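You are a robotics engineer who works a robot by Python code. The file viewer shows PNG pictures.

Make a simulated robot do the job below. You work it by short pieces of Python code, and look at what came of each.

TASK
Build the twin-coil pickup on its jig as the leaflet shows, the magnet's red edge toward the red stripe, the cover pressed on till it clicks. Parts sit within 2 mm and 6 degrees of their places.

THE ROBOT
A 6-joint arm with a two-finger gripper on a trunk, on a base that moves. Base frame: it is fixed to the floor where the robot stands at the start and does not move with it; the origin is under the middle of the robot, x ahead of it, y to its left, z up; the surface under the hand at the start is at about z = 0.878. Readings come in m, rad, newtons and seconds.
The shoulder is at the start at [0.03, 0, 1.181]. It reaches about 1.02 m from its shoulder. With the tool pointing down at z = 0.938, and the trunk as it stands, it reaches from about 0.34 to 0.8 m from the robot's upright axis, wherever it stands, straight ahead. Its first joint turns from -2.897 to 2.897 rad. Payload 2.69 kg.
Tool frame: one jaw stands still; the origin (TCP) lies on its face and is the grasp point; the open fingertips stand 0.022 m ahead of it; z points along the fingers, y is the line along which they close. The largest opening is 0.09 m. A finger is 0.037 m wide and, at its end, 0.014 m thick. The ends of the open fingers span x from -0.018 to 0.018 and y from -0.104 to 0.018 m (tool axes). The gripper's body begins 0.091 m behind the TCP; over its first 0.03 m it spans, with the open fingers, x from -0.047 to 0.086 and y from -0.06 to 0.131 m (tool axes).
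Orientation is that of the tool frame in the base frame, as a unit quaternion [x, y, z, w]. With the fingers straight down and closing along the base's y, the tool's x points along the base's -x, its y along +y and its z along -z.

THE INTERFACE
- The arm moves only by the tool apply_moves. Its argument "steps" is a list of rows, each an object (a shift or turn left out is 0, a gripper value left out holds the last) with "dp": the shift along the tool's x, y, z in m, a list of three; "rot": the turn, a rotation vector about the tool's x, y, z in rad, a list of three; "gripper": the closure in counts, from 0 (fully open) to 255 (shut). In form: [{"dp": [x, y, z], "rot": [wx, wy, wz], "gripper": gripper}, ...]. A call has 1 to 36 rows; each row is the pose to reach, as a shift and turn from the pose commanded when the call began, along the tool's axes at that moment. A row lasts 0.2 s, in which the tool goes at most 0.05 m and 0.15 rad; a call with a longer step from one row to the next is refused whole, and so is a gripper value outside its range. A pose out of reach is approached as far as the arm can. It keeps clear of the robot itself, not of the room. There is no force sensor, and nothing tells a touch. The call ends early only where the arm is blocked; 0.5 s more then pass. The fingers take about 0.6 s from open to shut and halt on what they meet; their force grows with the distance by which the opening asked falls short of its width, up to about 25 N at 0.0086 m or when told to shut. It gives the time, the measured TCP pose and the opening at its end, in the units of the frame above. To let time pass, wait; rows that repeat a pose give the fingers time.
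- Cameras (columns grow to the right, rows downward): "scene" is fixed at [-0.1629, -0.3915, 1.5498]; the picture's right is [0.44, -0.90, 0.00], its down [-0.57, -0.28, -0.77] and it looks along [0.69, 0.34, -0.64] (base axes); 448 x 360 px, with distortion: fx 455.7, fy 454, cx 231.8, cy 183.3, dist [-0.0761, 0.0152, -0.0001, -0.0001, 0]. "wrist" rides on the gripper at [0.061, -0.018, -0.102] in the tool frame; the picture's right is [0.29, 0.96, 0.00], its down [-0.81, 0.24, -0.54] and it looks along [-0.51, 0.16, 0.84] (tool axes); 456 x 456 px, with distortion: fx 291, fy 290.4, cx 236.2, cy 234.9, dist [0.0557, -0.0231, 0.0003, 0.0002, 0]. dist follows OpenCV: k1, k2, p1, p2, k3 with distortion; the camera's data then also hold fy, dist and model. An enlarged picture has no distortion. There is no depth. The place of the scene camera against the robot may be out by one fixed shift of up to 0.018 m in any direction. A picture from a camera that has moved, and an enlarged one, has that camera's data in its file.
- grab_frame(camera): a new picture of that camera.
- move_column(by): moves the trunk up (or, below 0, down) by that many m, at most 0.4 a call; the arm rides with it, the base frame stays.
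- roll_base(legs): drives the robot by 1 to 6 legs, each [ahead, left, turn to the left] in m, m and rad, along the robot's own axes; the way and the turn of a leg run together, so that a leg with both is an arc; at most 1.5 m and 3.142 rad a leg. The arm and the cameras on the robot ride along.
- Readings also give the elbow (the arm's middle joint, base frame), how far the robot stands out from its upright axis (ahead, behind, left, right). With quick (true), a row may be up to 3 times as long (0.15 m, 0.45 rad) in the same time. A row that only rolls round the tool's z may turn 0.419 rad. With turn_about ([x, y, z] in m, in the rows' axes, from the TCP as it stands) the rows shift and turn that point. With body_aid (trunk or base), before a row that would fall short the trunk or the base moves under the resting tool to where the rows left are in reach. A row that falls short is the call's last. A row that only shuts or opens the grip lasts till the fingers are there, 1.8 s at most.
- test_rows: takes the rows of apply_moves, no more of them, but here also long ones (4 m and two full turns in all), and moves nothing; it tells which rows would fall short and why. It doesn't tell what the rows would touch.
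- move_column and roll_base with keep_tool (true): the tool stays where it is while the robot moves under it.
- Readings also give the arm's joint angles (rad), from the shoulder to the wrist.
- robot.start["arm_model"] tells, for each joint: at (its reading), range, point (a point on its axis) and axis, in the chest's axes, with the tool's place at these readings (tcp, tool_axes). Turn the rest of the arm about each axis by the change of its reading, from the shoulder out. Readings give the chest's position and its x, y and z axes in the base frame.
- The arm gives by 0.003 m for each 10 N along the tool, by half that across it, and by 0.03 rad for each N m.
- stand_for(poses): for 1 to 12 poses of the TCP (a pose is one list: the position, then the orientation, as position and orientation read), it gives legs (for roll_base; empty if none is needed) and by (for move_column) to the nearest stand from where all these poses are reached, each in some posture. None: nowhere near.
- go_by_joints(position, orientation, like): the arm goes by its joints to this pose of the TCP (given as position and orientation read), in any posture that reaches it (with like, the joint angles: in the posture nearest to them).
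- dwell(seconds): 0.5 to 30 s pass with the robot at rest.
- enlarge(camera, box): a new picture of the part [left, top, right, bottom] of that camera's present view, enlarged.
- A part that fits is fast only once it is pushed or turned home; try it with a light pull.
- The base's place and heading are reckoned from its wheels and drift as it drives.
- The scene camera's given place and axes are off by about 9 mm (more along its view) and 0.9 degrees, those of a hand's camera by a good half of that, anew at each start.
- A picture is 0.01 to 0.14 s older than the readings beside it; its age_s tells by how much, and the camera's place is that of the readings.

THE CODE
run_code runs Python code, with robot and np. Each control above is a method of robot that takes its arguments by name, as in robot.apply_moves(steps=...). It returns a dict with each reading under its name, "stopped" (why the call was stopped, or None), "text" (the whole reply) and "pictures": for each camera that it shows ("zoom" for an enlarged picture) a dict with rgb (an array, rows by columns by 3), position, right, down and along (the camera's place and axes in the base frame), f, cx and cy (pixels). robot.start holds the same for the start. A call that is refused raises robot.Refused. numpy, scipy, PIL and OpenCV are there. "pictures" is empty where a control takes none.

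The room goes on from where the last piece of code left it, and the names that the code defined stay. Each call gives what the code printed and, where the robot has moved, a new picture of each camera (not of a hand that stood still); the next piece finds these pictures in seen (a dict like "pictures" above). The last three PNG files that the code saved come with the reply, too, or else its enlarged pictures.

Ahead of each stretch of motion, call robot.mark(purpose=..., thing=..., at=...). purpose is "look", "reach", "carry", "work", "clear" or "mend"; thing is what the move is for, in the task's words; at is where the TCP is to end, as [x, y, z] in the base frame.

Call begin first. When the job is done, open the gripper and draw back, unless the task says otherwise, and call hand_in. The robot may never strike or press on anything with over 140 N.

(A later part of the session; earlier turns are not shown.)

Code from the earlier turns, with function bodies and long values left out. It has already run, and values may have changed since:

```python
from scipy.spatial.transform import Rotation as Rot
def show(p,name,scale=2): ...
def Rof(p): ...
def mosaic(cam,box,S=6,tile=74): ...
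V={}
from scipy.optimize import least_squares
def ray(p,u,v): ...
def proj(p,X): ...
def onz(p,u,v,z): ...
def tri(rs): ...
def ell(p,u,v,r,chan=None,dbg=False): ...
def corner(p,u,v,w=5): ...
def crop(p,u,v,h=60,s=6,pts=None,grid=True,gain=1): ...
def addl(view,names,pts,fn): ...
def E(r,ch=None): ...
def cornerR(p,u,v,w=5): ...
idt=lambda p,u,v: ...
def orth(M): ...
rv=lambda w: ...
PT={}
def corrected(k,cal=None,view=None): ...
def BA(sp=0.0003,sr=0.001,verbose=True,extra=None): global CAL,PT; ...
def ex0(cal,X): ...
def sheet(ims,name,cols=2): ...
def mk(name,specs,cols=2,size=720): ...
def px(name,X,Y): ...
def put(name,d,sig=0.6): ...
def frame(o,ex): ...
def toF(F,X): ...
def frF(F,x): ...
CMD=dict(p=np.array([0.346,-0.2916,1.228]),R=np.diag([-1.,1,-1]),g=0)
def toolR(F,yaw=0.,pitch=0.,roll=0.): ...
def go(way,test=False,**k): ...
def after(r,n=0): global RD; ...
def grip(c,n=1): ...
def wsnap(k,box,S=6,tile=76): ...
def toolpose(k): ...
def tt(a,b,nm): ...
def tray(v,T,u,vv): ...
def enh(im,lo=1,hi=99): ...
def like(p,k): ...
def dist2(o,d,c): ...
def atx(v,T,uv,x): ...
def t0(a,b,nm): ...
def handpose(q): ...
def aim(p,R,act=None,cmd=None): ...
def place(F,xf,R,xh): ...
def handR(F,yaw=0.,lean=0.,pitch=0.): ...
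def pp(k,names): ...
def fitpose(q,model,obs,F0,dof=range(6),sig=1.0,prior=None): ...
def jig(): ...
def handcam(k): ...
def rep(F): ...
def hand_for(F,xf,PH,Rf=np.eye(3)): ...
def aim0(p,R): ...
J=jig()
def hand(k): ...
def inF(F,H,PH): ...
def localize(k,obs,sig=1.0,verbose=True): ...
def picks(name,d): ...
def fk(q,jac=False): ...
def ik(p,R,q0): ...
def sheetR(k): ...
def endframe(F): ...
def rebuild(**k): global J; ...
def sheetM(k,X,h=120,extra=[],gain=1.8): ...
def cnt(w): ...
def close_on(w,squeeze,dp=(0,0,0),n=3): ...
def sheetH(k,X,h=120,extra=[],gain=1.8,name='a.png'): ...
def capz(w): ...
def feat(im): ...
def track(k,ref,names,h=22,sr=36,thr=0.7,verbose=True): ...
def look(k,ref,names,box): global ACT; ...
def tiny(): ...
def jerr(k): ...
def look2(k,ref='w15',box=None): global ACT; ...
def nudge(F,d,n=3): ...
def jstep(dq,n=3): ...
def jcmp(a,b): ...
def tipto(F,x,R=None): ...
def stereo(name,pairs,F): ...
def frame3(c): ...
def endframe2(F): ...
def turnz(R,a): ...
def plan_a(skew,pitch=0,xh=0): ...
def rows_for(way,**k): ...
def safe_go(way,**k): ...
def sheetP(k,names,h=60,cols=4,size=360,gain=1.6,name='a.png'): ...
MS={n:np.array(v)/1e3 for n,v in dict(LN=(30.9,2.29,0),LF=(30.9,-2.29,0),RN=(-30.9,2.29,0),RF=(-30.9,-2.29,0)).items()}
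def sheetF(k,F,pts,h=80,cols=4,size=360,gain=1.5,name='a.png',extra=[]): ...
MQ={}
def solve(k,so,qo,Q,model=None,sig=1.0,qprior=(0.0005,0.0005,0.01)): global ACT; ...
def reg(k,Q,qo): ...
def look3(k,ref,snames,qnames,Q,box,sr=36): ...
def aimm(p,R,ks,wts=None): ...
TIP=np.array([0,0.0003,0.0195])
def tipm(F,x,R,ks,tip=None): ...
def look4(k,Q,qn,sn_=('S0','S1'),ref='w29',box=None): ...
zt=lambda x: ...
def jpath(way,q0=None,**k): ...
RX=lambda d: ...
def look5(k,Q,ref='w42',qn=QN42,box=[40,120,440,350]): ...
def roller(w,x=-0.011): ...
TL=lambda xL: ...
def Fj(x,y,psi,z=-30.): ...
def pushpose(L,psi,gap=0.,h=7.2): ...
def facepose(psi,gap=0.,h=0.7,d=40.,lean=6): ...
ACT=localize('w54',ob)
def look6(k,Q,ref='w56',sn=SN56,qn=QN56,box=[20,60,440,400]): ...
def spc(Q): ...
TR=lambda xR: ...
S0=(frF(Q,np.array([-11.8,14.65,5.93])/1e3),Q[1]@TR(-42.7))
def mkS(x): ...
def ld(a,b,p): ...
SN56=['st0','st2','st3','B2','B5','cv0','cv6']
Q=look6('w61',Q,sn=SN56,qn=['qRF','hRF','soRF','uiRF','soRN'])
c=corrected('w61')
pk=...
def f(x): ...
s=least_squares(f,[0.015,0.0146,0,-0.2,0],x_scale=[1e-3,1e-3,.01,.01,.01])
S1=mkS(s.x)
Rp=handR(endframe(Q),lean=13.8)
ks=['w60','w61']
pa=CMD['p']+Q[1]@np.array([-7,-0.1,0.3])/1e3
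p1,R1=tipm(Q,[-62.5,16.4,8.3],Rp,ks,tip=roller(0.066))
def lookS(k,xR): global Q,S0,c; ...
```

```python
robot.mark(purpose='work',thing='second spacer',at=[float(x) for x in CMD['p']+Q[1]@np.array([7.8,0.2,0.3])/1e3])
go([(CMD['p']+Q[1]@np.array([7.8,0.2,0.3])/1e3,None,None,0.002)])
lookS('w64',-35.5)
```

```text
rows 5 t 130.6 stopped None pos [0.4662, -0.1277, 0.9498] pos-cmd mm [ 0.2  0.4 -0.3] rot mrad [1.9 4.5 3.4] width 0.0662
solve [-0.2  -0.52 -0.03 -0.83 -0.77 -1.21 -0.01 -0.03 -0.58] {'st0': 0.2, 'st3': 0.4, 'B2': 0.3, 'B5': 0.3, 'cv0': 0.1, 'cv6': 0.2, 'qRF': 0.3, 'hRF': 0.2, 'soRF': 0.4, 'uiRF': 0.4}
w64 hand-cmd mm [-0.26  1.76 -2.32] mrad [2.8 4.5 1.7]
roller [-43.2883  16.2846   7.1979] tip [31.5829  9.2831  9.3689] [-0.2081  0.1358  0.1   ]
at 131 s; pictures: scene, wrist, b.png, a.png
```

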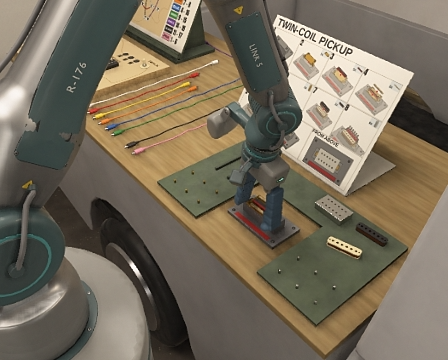

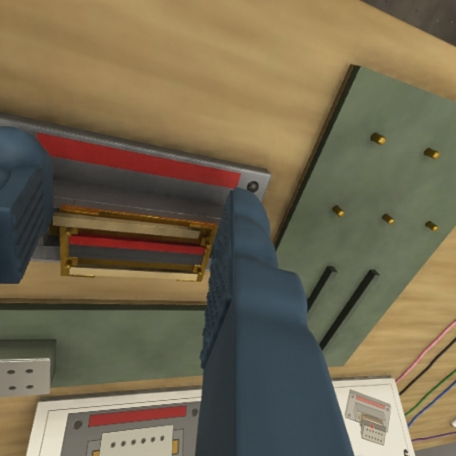

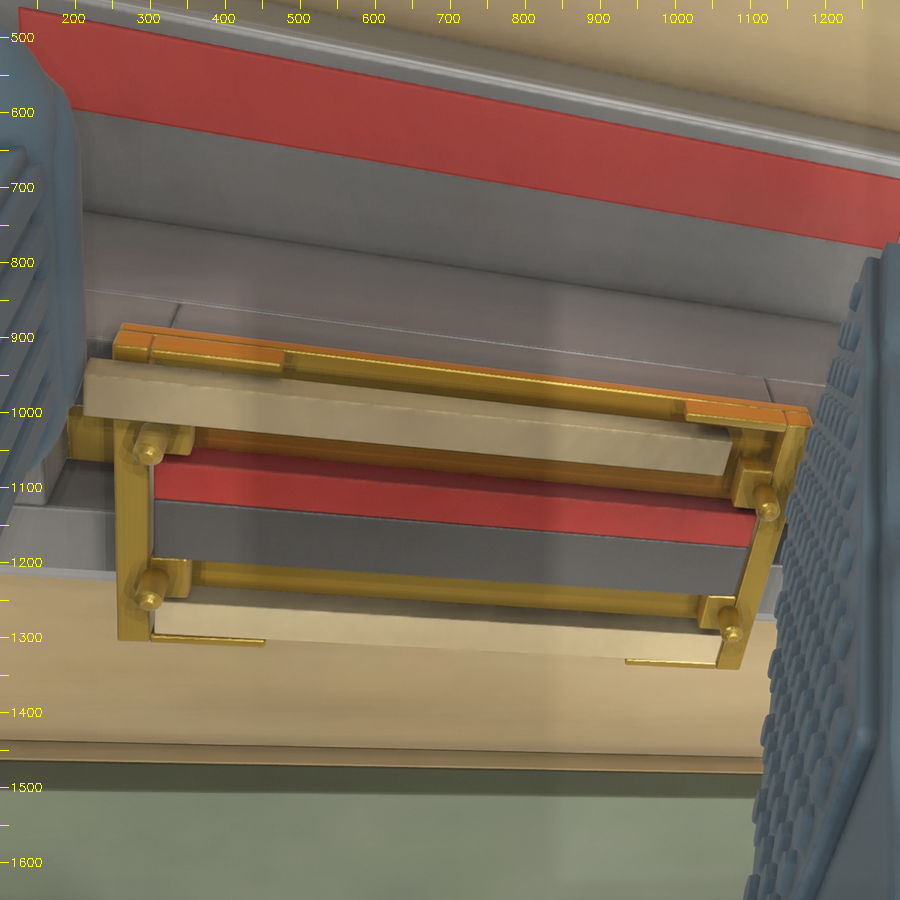

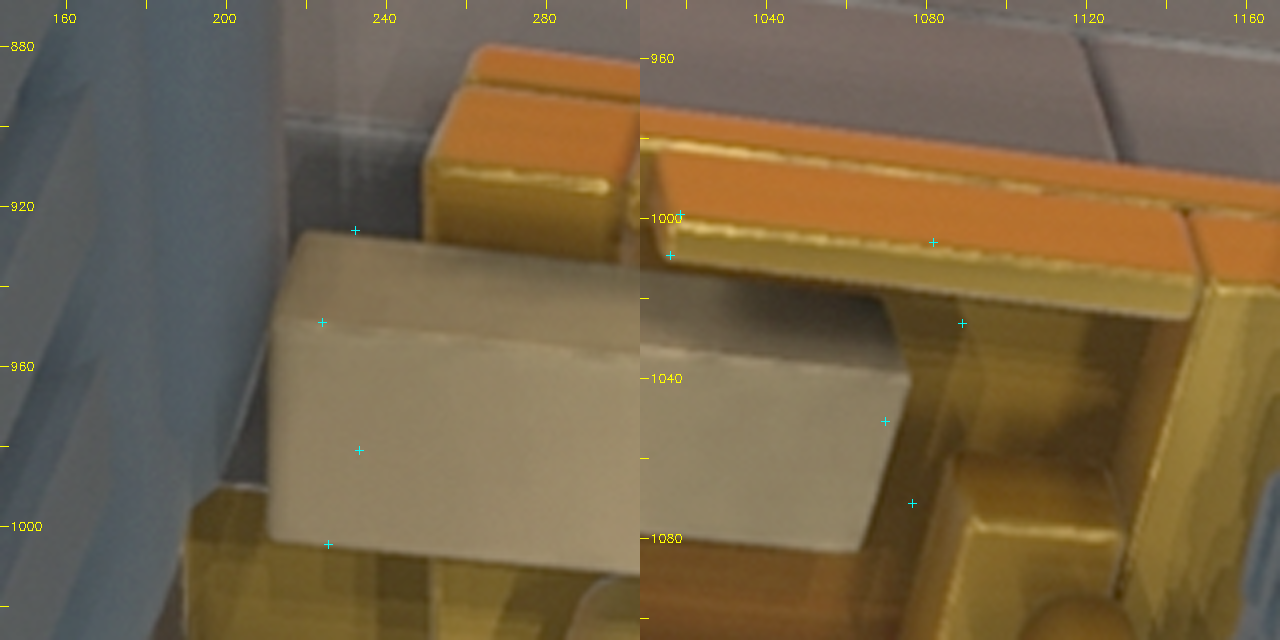

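```python
COR=np.array([-0.016,0.0003,0.0195])
Rn=handR(endframe(Q),lean=10,pitch=np.radians(25))
ks=['w62','w63','w64']
pa=CMD['p']+Q[1]@np.array([-6,0,1.5])/1e3
pb,Rb=tipm(Q,[12,9.3,9.5],Rn,ks,tip=COR)
pc,Rc=tipm(Q,[12,9.3,6.2],Rn,ks,tip=COR)
p_=place(Q,np.array([12,9.2,4.3])/1e3,Rn,COR)
print('roller',[np.round(toF(Q,p_+Rn@roller(0.066,x))*1e3,1) for x in (-0.012,0.012)],'back',np.round(toF(Q,p_+Rn@np.array([-0.018,0.015,0.0150]))*1e3,1))
way=[(pa,None,None,0.004),(pb,Rb,None,0.006),(pc,Rc,None,0.003)]
jpath(way)
robot.mark(purpose='mend',thing='second spacer',at=[float(x) for x in pc])
safe_go(way,w=0.1)
Q=look6('w65',Q,sn=SN56,qn=['qRF','hRF','soRF','uiRF'])
print('corner',toF(Q,frF(ACT,COR))*1e3)
show(V['w65'],'a.png',0.55)
```

```text
roller [array([-62.6,  11.6,   8.6]), array([-62.6,  33.3,  18.8])] back [25.7  4.4  9.8]
8 min [ 0.42  0.57  1.76  0.2   0.5  -0.46] max [ 0.42  0.77  2.13  0.52  1.06 -0.09] end [ 0.42  0.77  1.76  0.2   1.06 -0.1 ] largest step [0.01 0.06 0.11 0.12 0.17 0.13]
rows 9 t 132.9 stopped None pos [0.4695, -0.1487, 0.9519] pos-cmd mm [0.6 1.2 0.2] rot mrad [ 1.5  1.  -1.3] width 0.0662
solve [-0.65  0.26 -0.47 -0.67  0.12  1.79 -0.33  0.46 11.98] {'st0': 0.3, 'st2': 1.2, 'st3': 0.8, 'B2': 0.5, 'B5': 0.3, 'hRF': 1.1, 'soRF': 0.6, 'uiRF': 2.7}
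w65 hand-cmd mm [-1.28  1.16 -1.64] mrad [ 2.1 -0.4 -2.2]
corner [10.9888  9.182   6.5262]
at 133 s; pictures: scene, wrist, a.png
```

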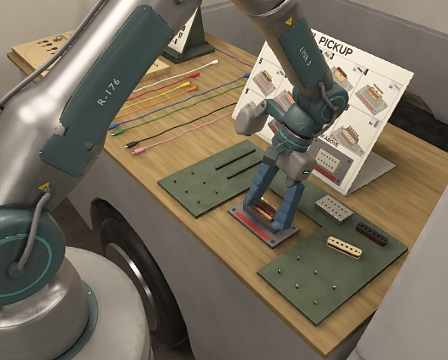

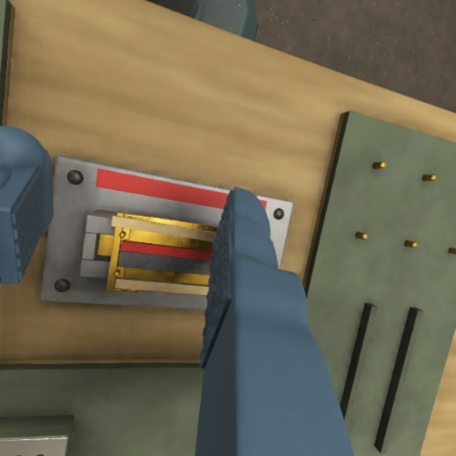

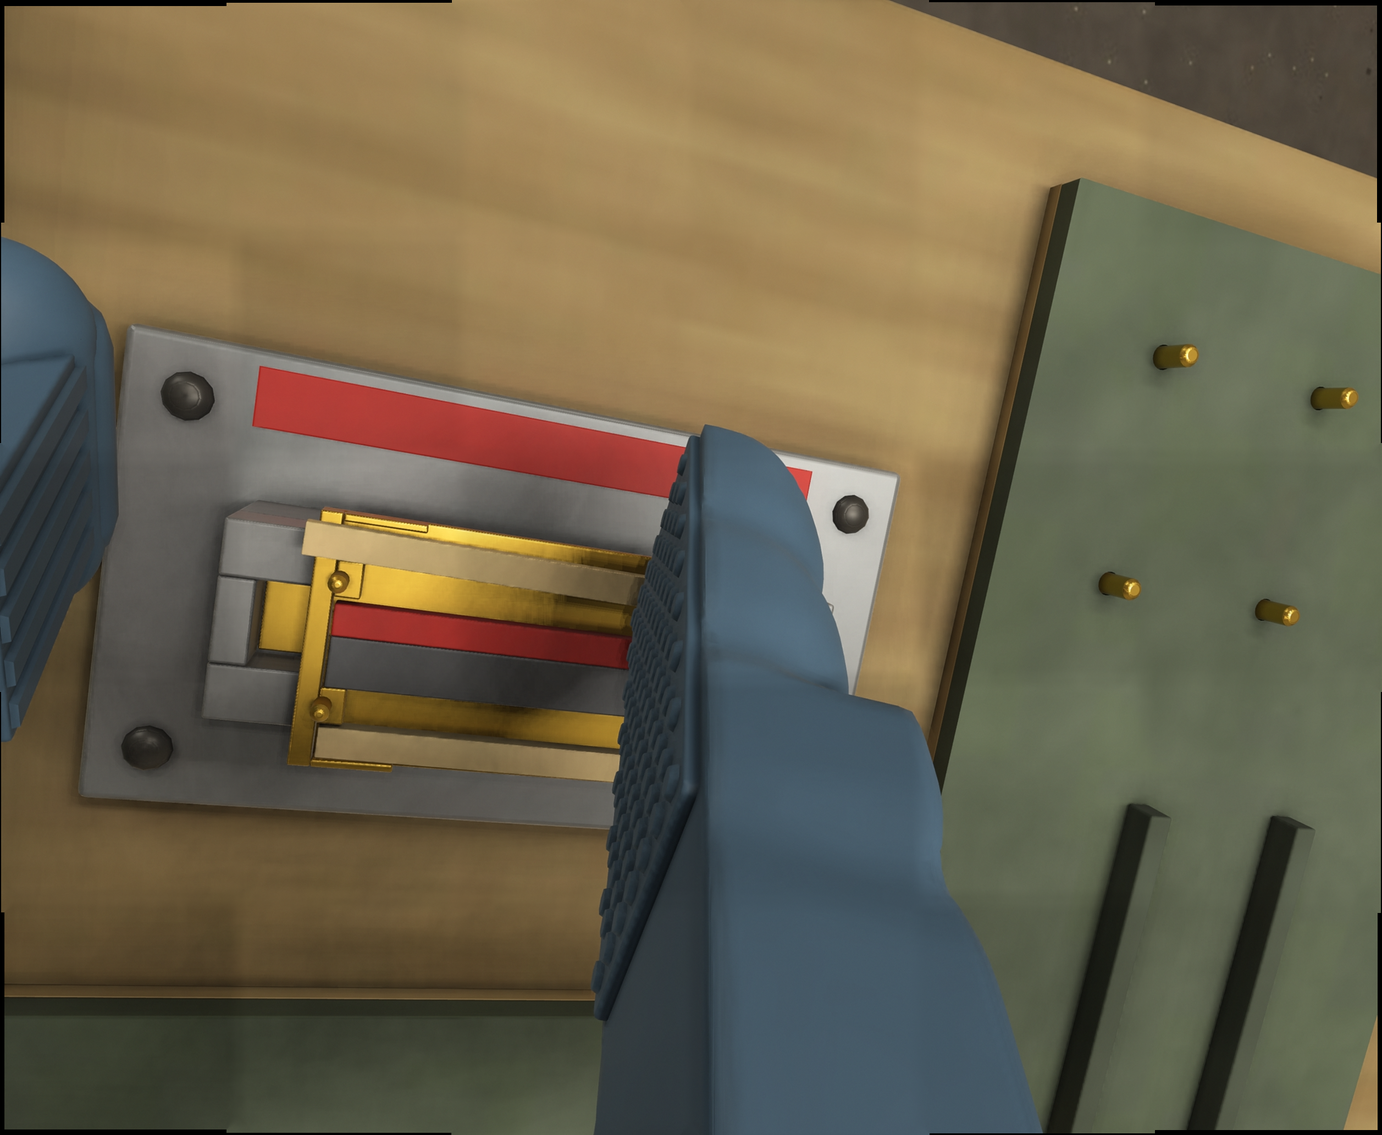

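```python
c=corrected('w65'); SN=['st0','st2','st3','B2','B5','m1']; QN=['qRN','qRF','hRF','hRN','soRN','soRF']
allp=proj(c,np.array([PT[n] for n in SN]+[frF(Q,MQ[n]) for n in MQ]))
mk('a.png',[('w65',*proj(c,PT[n]),45,allp,1.4) for n in SN]+[('w65',*proj(c,frF(Q,MQ[n])),45,allp,1.4) for n in QN]+[('w65',1120,1050,70,None,1.5),('w65',590,980,70,None,1.5)],cols=4,size=400)
```

```text
at 133 s; pictures: a.png
```

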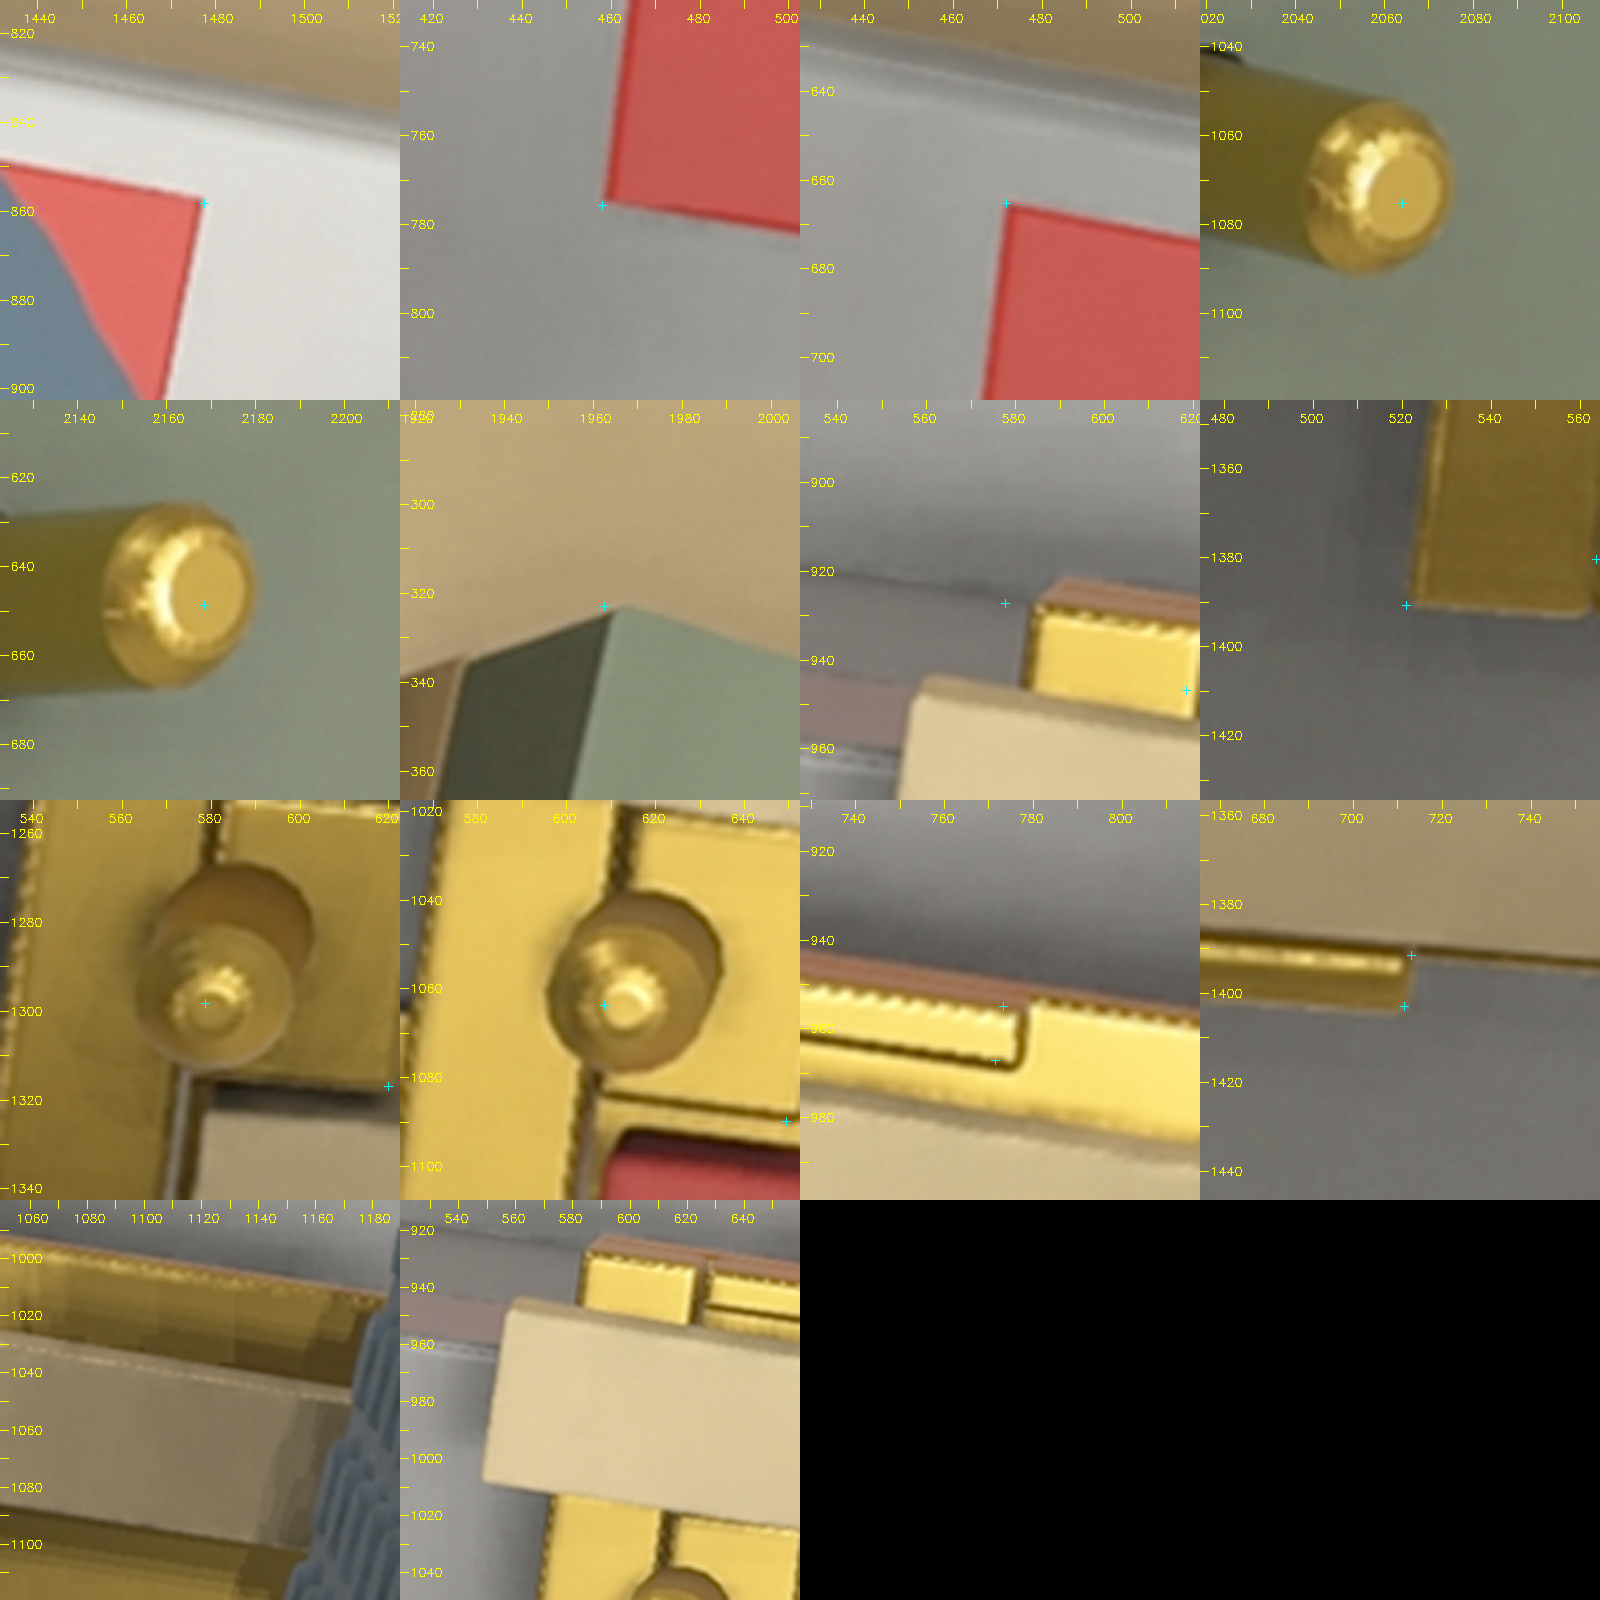

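```python
so=picks('a.png',dict(st0=(202,201),st2=(606,201),st3=(1007,205),B2=(1405,190),B5=(208,592)))
qo=picks('a.png',dict(qRN=(1033,603),qRF=(1408,609),hRF=(212,1006),hRN=(624,1004),soRN=(1028,1013),soRF=(1407,1015)))
Q=solve('w65',so,qo,Q,qprior=(0.001,0.001,0.02)); reg('w65',Q,MQ)
print(toF(J,Q[0])*1e3,Rot.from_matrix(J[1].T@Q[1]).as_rotvec(degrees=True))
c=corrected('w65'); pk=picks('a.png',dict(a=(100,1517),b=(300,1547),RF=(482,1481)))
print('inner edge',[np.round(toF(Q,onz(c,*pk[n],Q[0][2]+z))*1e3,2) for n,z in (('a',0.0053),('b',0.005),('RF',0.0072))])
cor=toF(Q,frF(ACT,COR))*1e3; print('corner',cor)
d1=np.array([11.5,9.2,4.2])-cor; d2=d1+[0,2.5,0]
robot.mark(purpose='mend',thing='second spacer',at=[float(x) for x in CMD['p']+Q[1]@d2/1e3])
go([(CMD['p']+Q[1]@d1/1e3,None,None,0.001),(CMD['p']+Q[1]@d2/1e3,None,None,0.001)])
def look7(k,Q): return look4(k,Q,['qRN','qRF','hRF','hRN','soRN','soRF'],sn_=['st0','st2','st3','B2','B5'],ref='w65',box=[20,60,440,400])
Q=look7('w66',Q); print('corner',toF(Q,frF(ACT,COR))*1e3,toF(J,Q[0])*1e3)
mk('a.png',[('w66',1120,1050,70,None,1.5),('w66',590,980,70,None,1.5),('w66',850,1100,350,None,1.5)],cols=3,size=500)
```

```text
solve [ -0.57   0.1   -0.57   0.27   0.36   0.15   0.12  -0.4  -11.7 ] {'st0': 1.7, 'st2': 1.0, 'st3': 0.5, 'B2': 0.6, 'B5': 0.7, 'qRN': 0.4, 'qRF': 0.9, 'hRF': 0.5, 'hRN': 0.8, 'soRN': 0.4, 'soRF': 0.5}
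w65 hand-cmd mm [-1.2   1.   -1.74] mrad [ 3.  -0.2 -3.9]
[-0.4108  0.2012  0.1   ] [ 0.      0.     -0.0469]
inner edge [array([ 5.43, 11.45,  5.3 ]), array([11.51, 11.31,  5.  ]), array([-35.84,  12.5 ,   7.2 ])]
corner [10.6515  9.5702  6.4224]
rows 6 t 134.4 stopped None pos [0.4674, -0.1466, 0.9487] pos-cmd mm [ 0.1  1.7 -0.8] rot mrad [-1.1 -0.8 -0.7] width 0.0658
solve [-1.09  0.72 -0.67  0.12  0.1   0.13  0.   -0.01 -0.28] {'st0': 0.3, 'st2': 0.1, 'st3': 0.2, 'B2': 0.1, 'B5': 0.2, 'qRN': 0.2, 'qRF': 0.2, 'hRF': 0.5, 'hRN': 0.3, 'soRN': 0.0, 'soRF': 0.3}
w66 hand-cmd mm [-1.06  1.97 -1.5 ] mrad [ 2.8 -0.9 -4.1]
corner [12.4303 11.9661  4.4415] [-0.4061  0.1913  0.1   ]
at 134 s; pictures: scene, wrist, a.png
```

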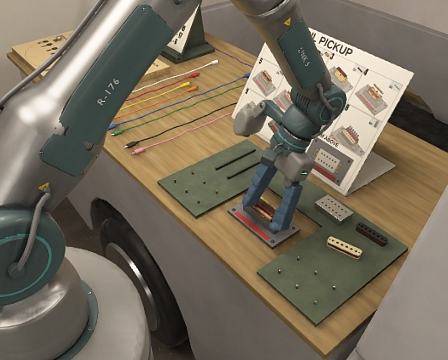

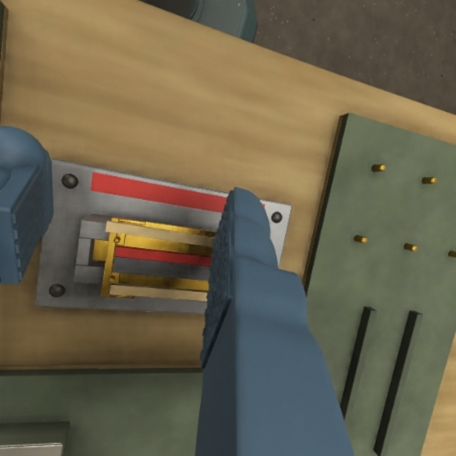

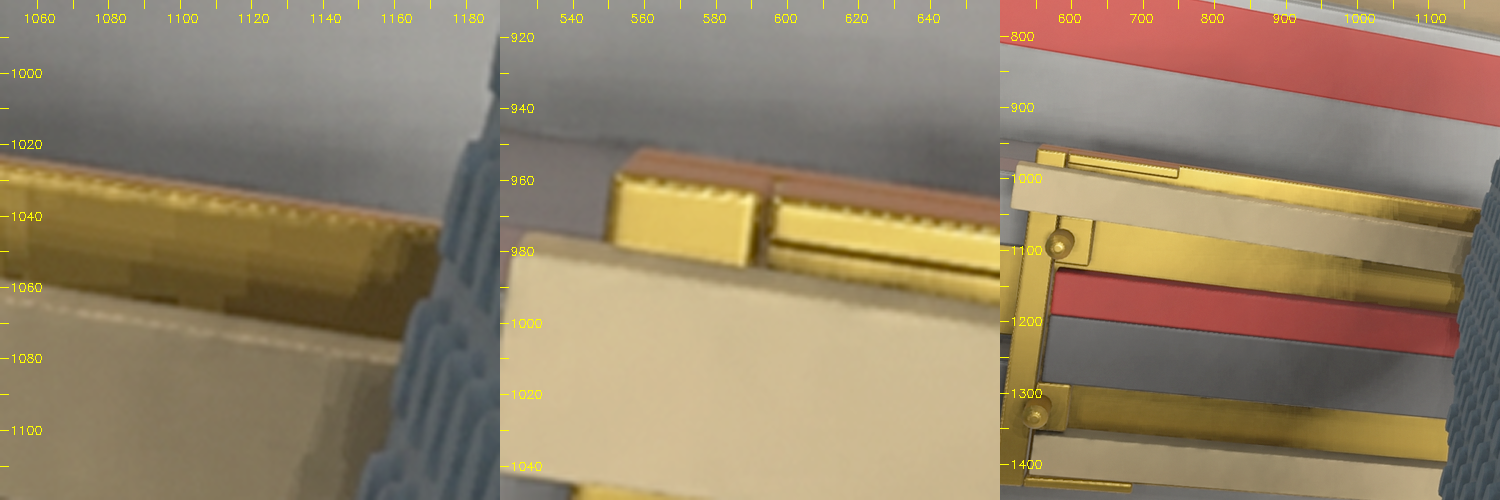

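```python
P0=CMD['p'].copy(); D=lambda *d: P0+Q[1]@np.array(d)/1e3
robot.mark(purpose='mend',thing='second spacer',at=[float(x) for x in D(-0.5,-2.2,-2.7)])
go([(D(-0.5,-4.2,-0.5),None,None,0.002),(D(-0.5,-4.4,-2.7),None,None,0.001),(D(-0.5,-2.2,-2.7),None,None,0.001)])
Q=look7('w67',Q); print('corner',toF(Q,frF(ACT,COR))*1e3,toF(J,Q[0])*1e3)
mk('a.png',[('w67',1120,1050,70,None,1.5),('w67',590,980,70,None,1.5),('w67',850,1100,350,None,1.5)],cols=3,size=500)
```

```text
rows 8 t 136.4 stopped None pos [0.469, -0.1489, 0.9475] pos-cmd mm [-0.1  0.7  0.7] rot mrad [-1.6 -2.7 -1. ] width 0.0661
solve [ 0.12  1.11 -0.37  1.03  0.16 -0.66  0.09  0.22 -0.03] {'st0': 0.2, 'st2': 0.1, 'st3': 0.1, 'B2': 0.1, 'B5': 0.3, 'qRN': 0.6, 'qRF': 0.4, 'hRF': 0.0, 'hRN': 0.2, 'soRN': 0.2, 'soRF': 0.3}
w67 hand-cmd mm [-1.14  2.14 -0.22] mrad [ 1.2 -2.8 -4.2]
corner [11.9523  9.6307  3.0425] [-0.3206  0.4127  0.1   ]
at 136 s; pictures: scene, wrist, a.png
```

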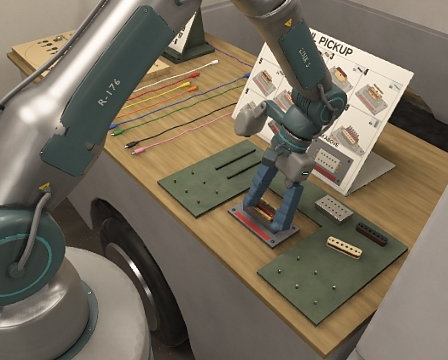

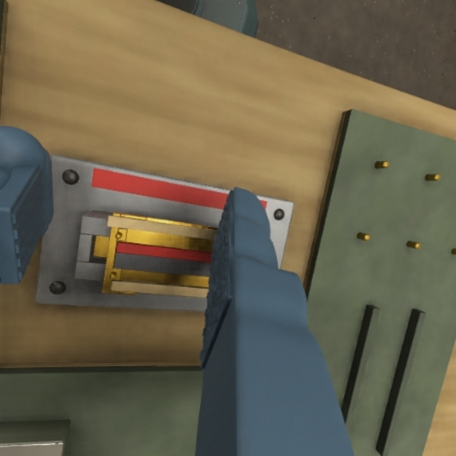

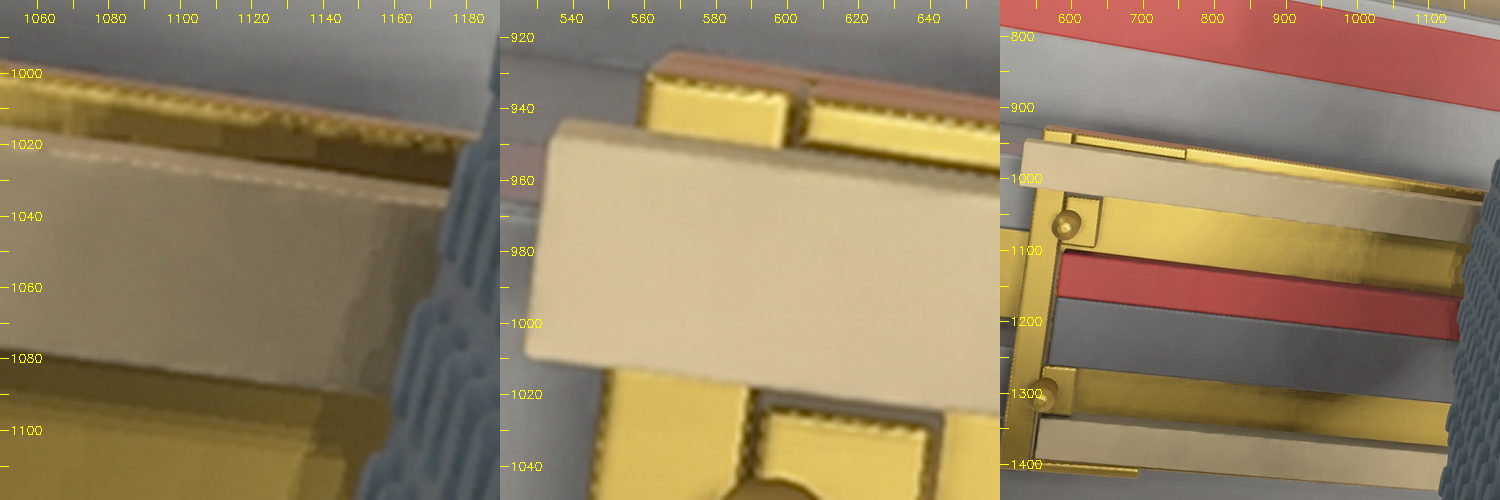

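```python
Rp=handR(endframe(Q),lean=11.2)
ks=['w63','w64','w66']
pa=CMD['p']+Q[1]@np.array([0,0,5])/1e3
p1,R1=tipm(Q,[-48,16.6,12.6],Rp,ks,tip=roller(0.066))
p2,R2=tipm(Q,[-44,16.6,12.4],Rp,ks,tip=roller(0.066))
p3,R3=tipm(Q,[-36.3,16.4,12.4],Rp,ks,tip=roller(0.066))
robot.mark(purpose='work',thing='second spacer',at=[float(x) for x in p3])
safe_go([(pa,None,None,0.004),(p1,R1,None,0.008),(p2,R2,None,0.002),(p3,R3,None,0.0015)],w=0.1)
reg('w64',Q,MQ)
lookS('w68',-31)
```

```text
rows 15 t 139.7 stopped None pos [0.4681, -0.1195, 0.952] pos-cmd mm [-0.6  1.7  0.6] rot mrad [-1.2  6.9 -4.1] width 0.0661
solve [ 0.08 -0.54 -0.61 -1.3  -0.1   0.41  0.07  0.24 -1.38] {'st0': 0.6, 'st3': 0.3, 'B2': 0.7, 'B5': 0.3, 'cv0': 0.2, 'cv6': 0.2, 'qRF': 0.4, 'hRF': 0.6, 'soRF': 0.1, 'uiRF': 0.4}
w68 hand-cmd mm [-0.42  1.68 -0.72] mrad [ 2.9  5.  -5.2]
roller [-36.9029  16.4819  13.5503] tip [37.8578  9.2252 12.1274] [-0.2534  0.6504  0.1   ]
at 140 s; pictures: scene, wrist, b.png, a.png
```

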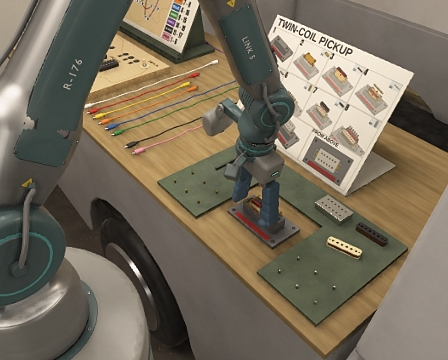

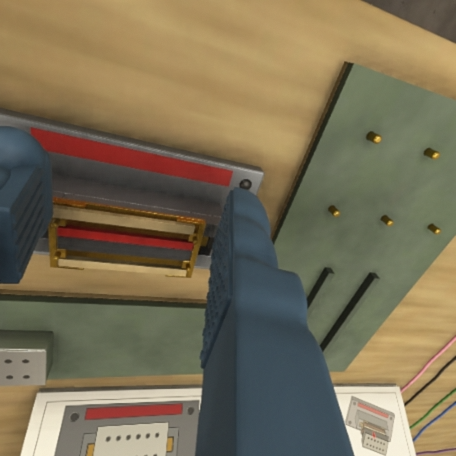

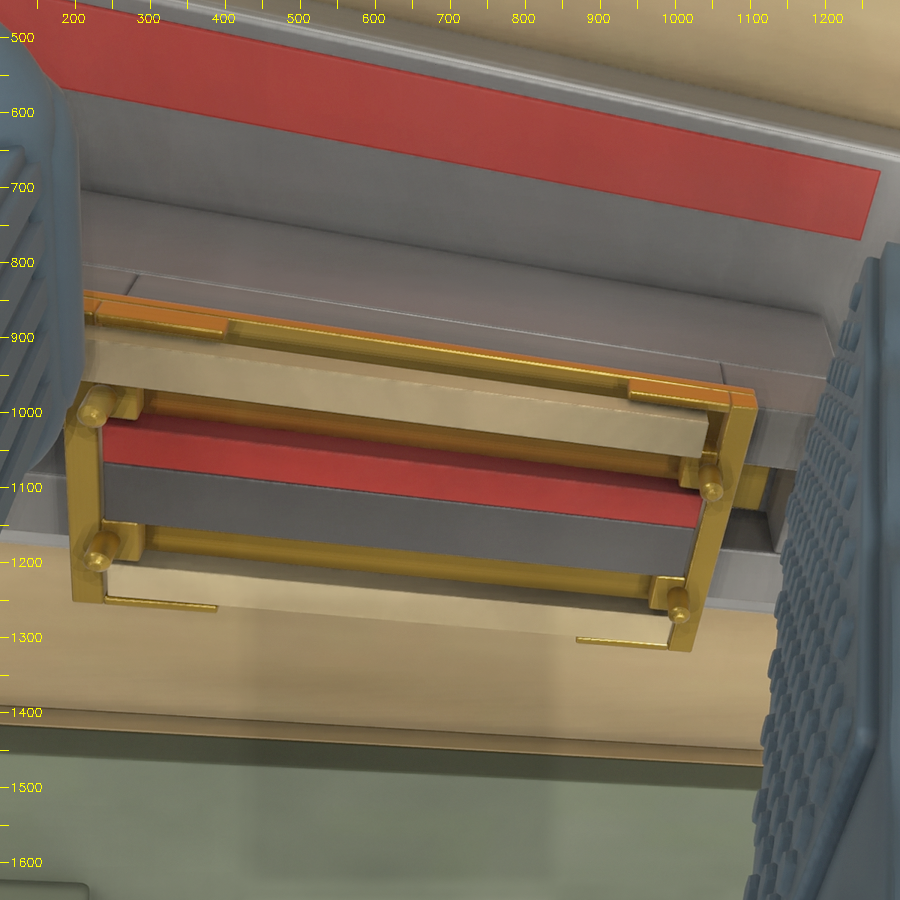

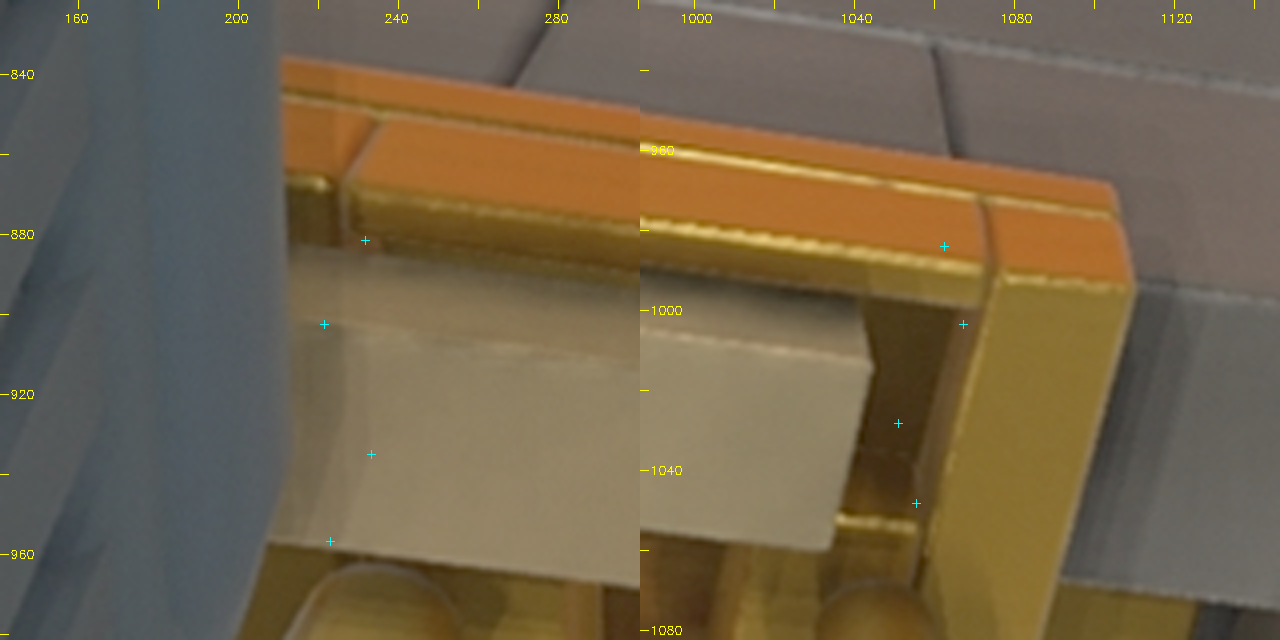

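```python
P0=CMD['p'].copy()
robot.mark(purpose='work',thing='second spacer',at=[float(x) for x in D(-1,0,-1.3)])
go([(D(-3.5,0,0.3),None,None,0.002),(D(-4,0,-1.3),None,None,0.001),(D(-1.2,0,-1.3),None,None,0.001)])
lookS('w69',-31)
```

```text
rows 8 t 142.1 stopped None pos [0.4679, -0.1204, 0.9512] pos-cmd mm [-0.3  1.9  1.1] rot mrad [ 0.3  4.6 -4.2] width 0.0661
solve [-1.    1.01  0.66 -0.68 -0.77  0.26  0.14 -0.31 -5.33] {'st0': 0.2, 'st3': 0.5, 'B2': 0.5, 'B5': 0.2, 'cv0': 0.3, 'cv6': 0.4, 'qRF': 0.4, 'hRF': 0.4, 'soRF': 0.5, 'uiRF': 1.0}
w69 hand-cmd mm [-1.38  1.45 -0.78] mrad [ 3.   6.1 -5.5]
roller [-38.9502  17.4069  12.2054] tip [35.8452 10.5244 10.7472] [-0.1124  0.342   0.1   ]
at 142 s; pictures: scene, wrist, b.png, a.png
```

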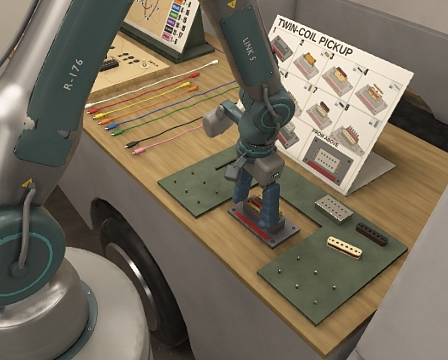

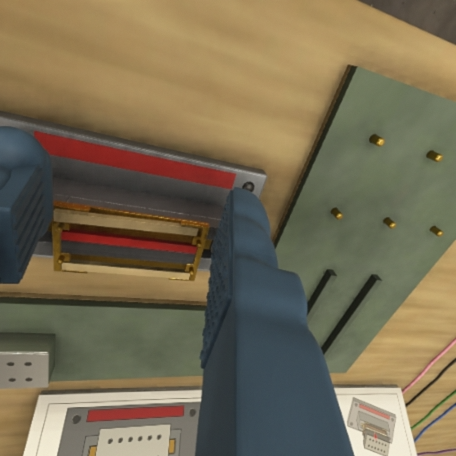

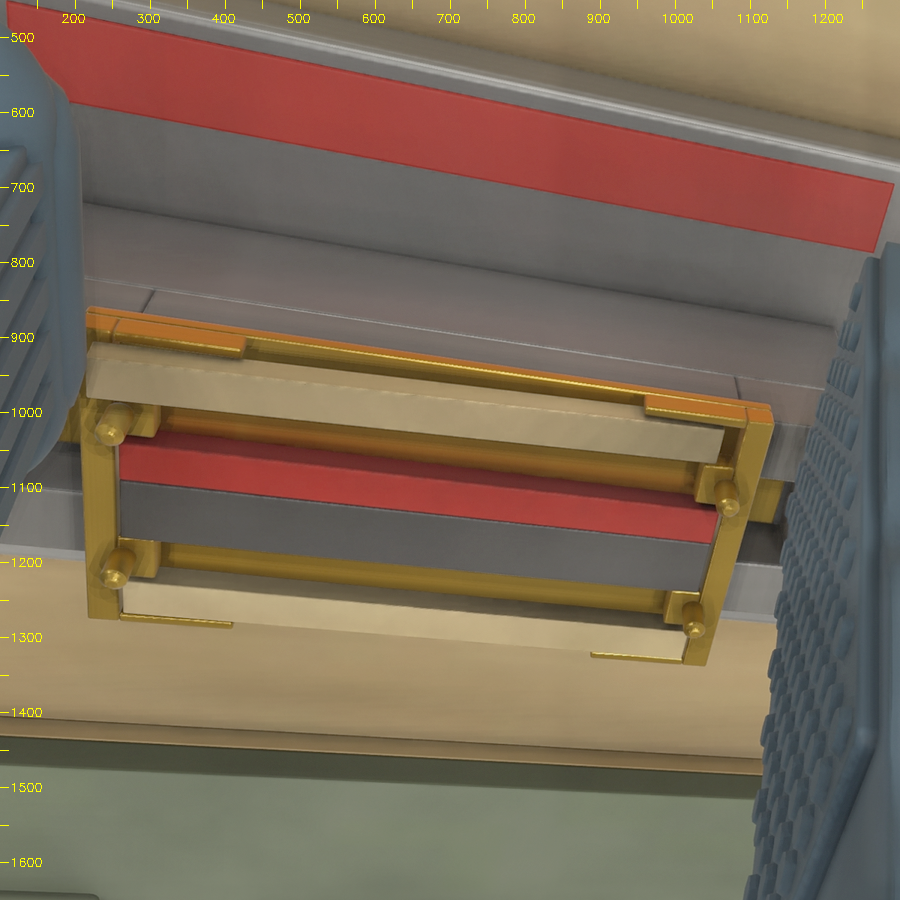

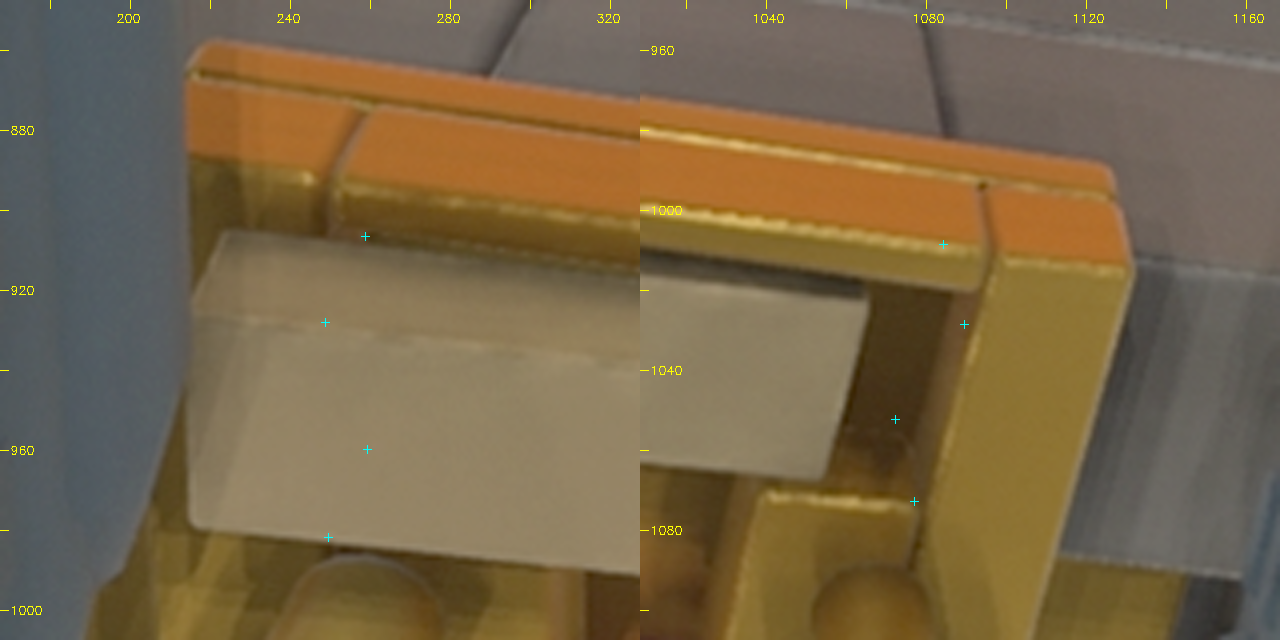

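```python
P0=CMD['p'].copy()
go([(D(0.5,-0.2,-0.9),None,None,0.001),(D(2.7,-0.3,-0.8),None,None,0.001)])
lookS('w70',-31)
```

```text
rows 4 t 143.1 stopped None pos [0.47, -0.1198, 0.9503] pos-cmd mm [0.4 0.2 1. ] rot mrad [-1.2  6.9 -4.1] width 0.0661
solve [-0.72  0.4   1.78 -1.23 -0.7   0.71  0.05 -0.02  3.32] {'st0': 0.3, 'st3': 0.5, 'B2': 0.5, 'B5': 0.3, 'cv0': 0.3, 'cv6': 0.4, 'qRF': 0.4, 'hRF': 0.4, 'soRF': 0.2, 'uiRF': 0.3}
w70 hand-cmd mm [-0.53  0.94 -0.5 ] mrad [ 2.4  6.6 -6. ]
roller [-36.3754  16.3019  11.7354] tip [38.3922  9.1352 10.2187] [-0.0654  0.3169  0.1   ]
at 143 s; pictures: scene, wrist, b.png, a.png
```

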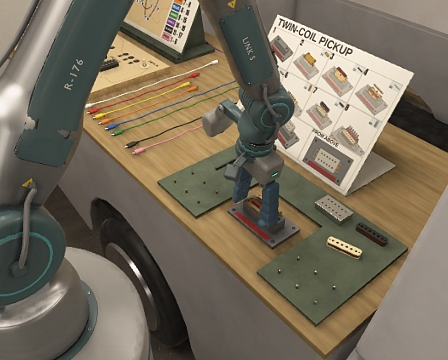

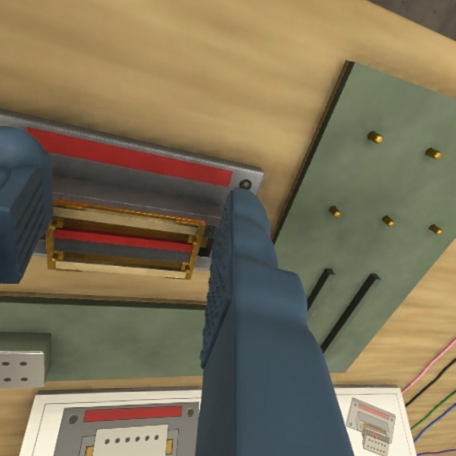

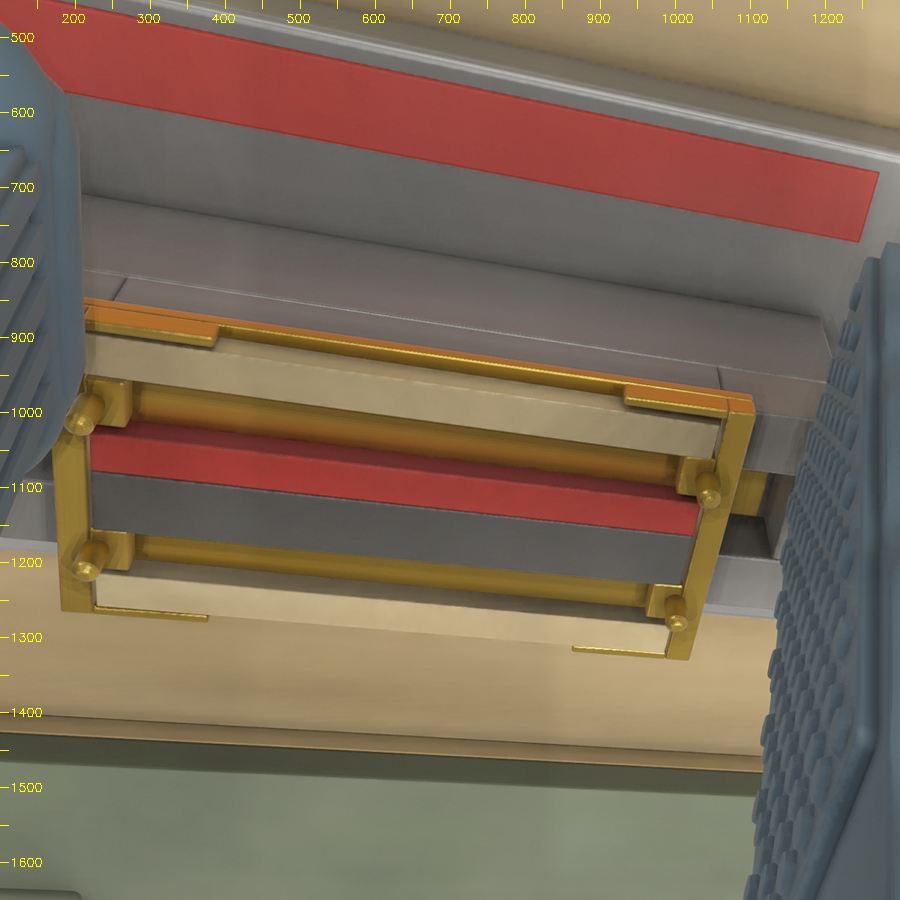

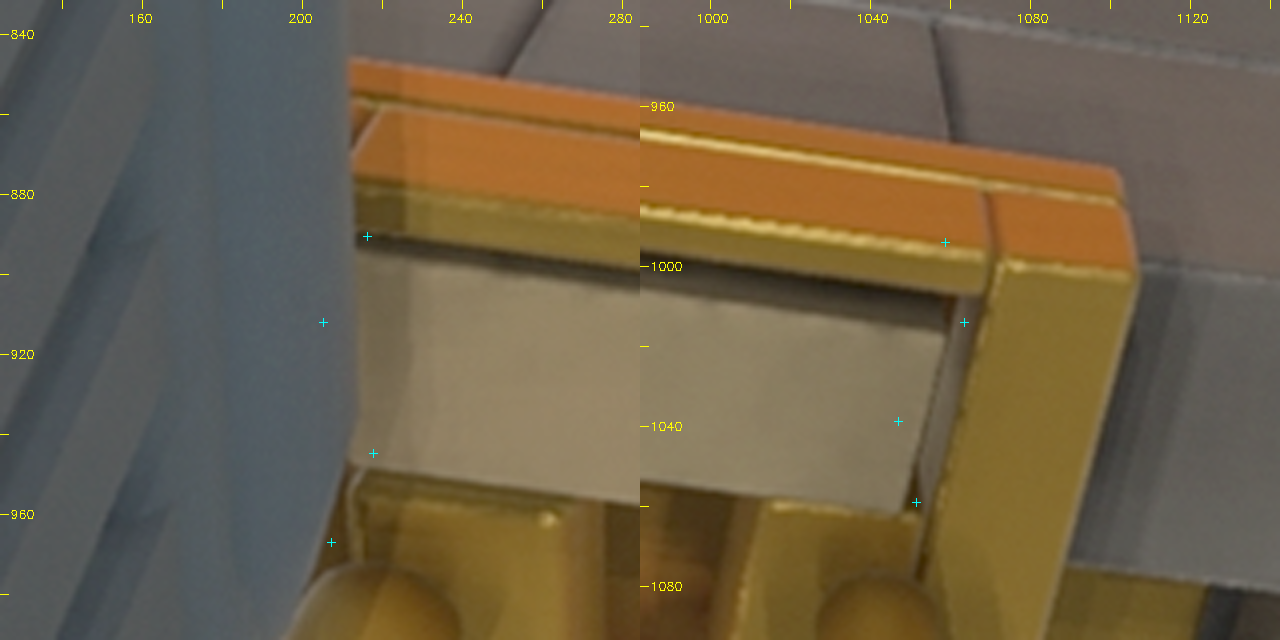

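```python
def rollerT(w,x=0.): return np.array([x,-(w+0.0067),capz(w)+0.0013])
def bobframe(p):
    P=np.array([PT[p+str(i)] for i in range(8)]); return frame(P.mean(0),P[0]-P[7]+P[1]-P[6])
BC=bobframe('cr'); print(toF(J,BC[0])*1e3,[np.round(toF(BC,PT['cr%d'%i])*1e3,2) for i in range(8)])
Rg=handR(endframe(BC),lean=7)
pg=place(BC,np.array([36.5,0,9])/1e3,Rg,TIP)
print('roller',toF(BC,pg+Rg@rollerT(0.074))*1e3)
pc,Rc=aimm(pg,Rg,['w69','w70','w66'])
up=CMD['p']+Q[1]@np.array([-2,0,14])/1e3
mid=0.45*up+0.55*pc; mid[2]=up[2]+0.002
way=[(up,None,None,0.01),(mid,Rc,cnt(0.075)),(pc,Rc,None,0.025)]
jpath(way)
robot.mark(purpose='reach',thing='cream bobbin',at=[float(x) for x in pc])
safe_go(way)
wsnap('w71',[0,20,440,400])
show(V['w71'],'a.png',0.55)
```

```text
[-164.1901  -62.8747  -18.9239] [array([30.76, -0.  ,  0.01]), array([24.46,  0.  ,  0.01]), array([14.66,  0.01, -0.01]), array([ 4.87,  0.01, -0.01]), array([-4.9 , -0.01, -0.  ]), array([-14.68,   0.  ,   0.  ]), array([-24.45,   0.  ,   0.  ]), array([-30.72,  -0.01,  -0.  ])]
roller [-46.0002  -0.      16.2637]
10 min [ 0.37  0.54  1.78  0.17  0.49 -0.66] max [ 0.65  0.75  2.13  0.42  0.67 -0.31] end [ 0.65  0.75  1.78  0.17  0.67 -0.66] largest step [0.06 0.04 0.07 0.08 0.05 0.09]
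rows 10 t 145.5 stopped None pos [0.4746, -0.3048, 0.9322] pos-cmd mm [-1.2  0.2  2.5] rot mrad [-1.   6.  -1.8] width 0.0742
at 146 s; pictures: scene, wrist, a.png
```

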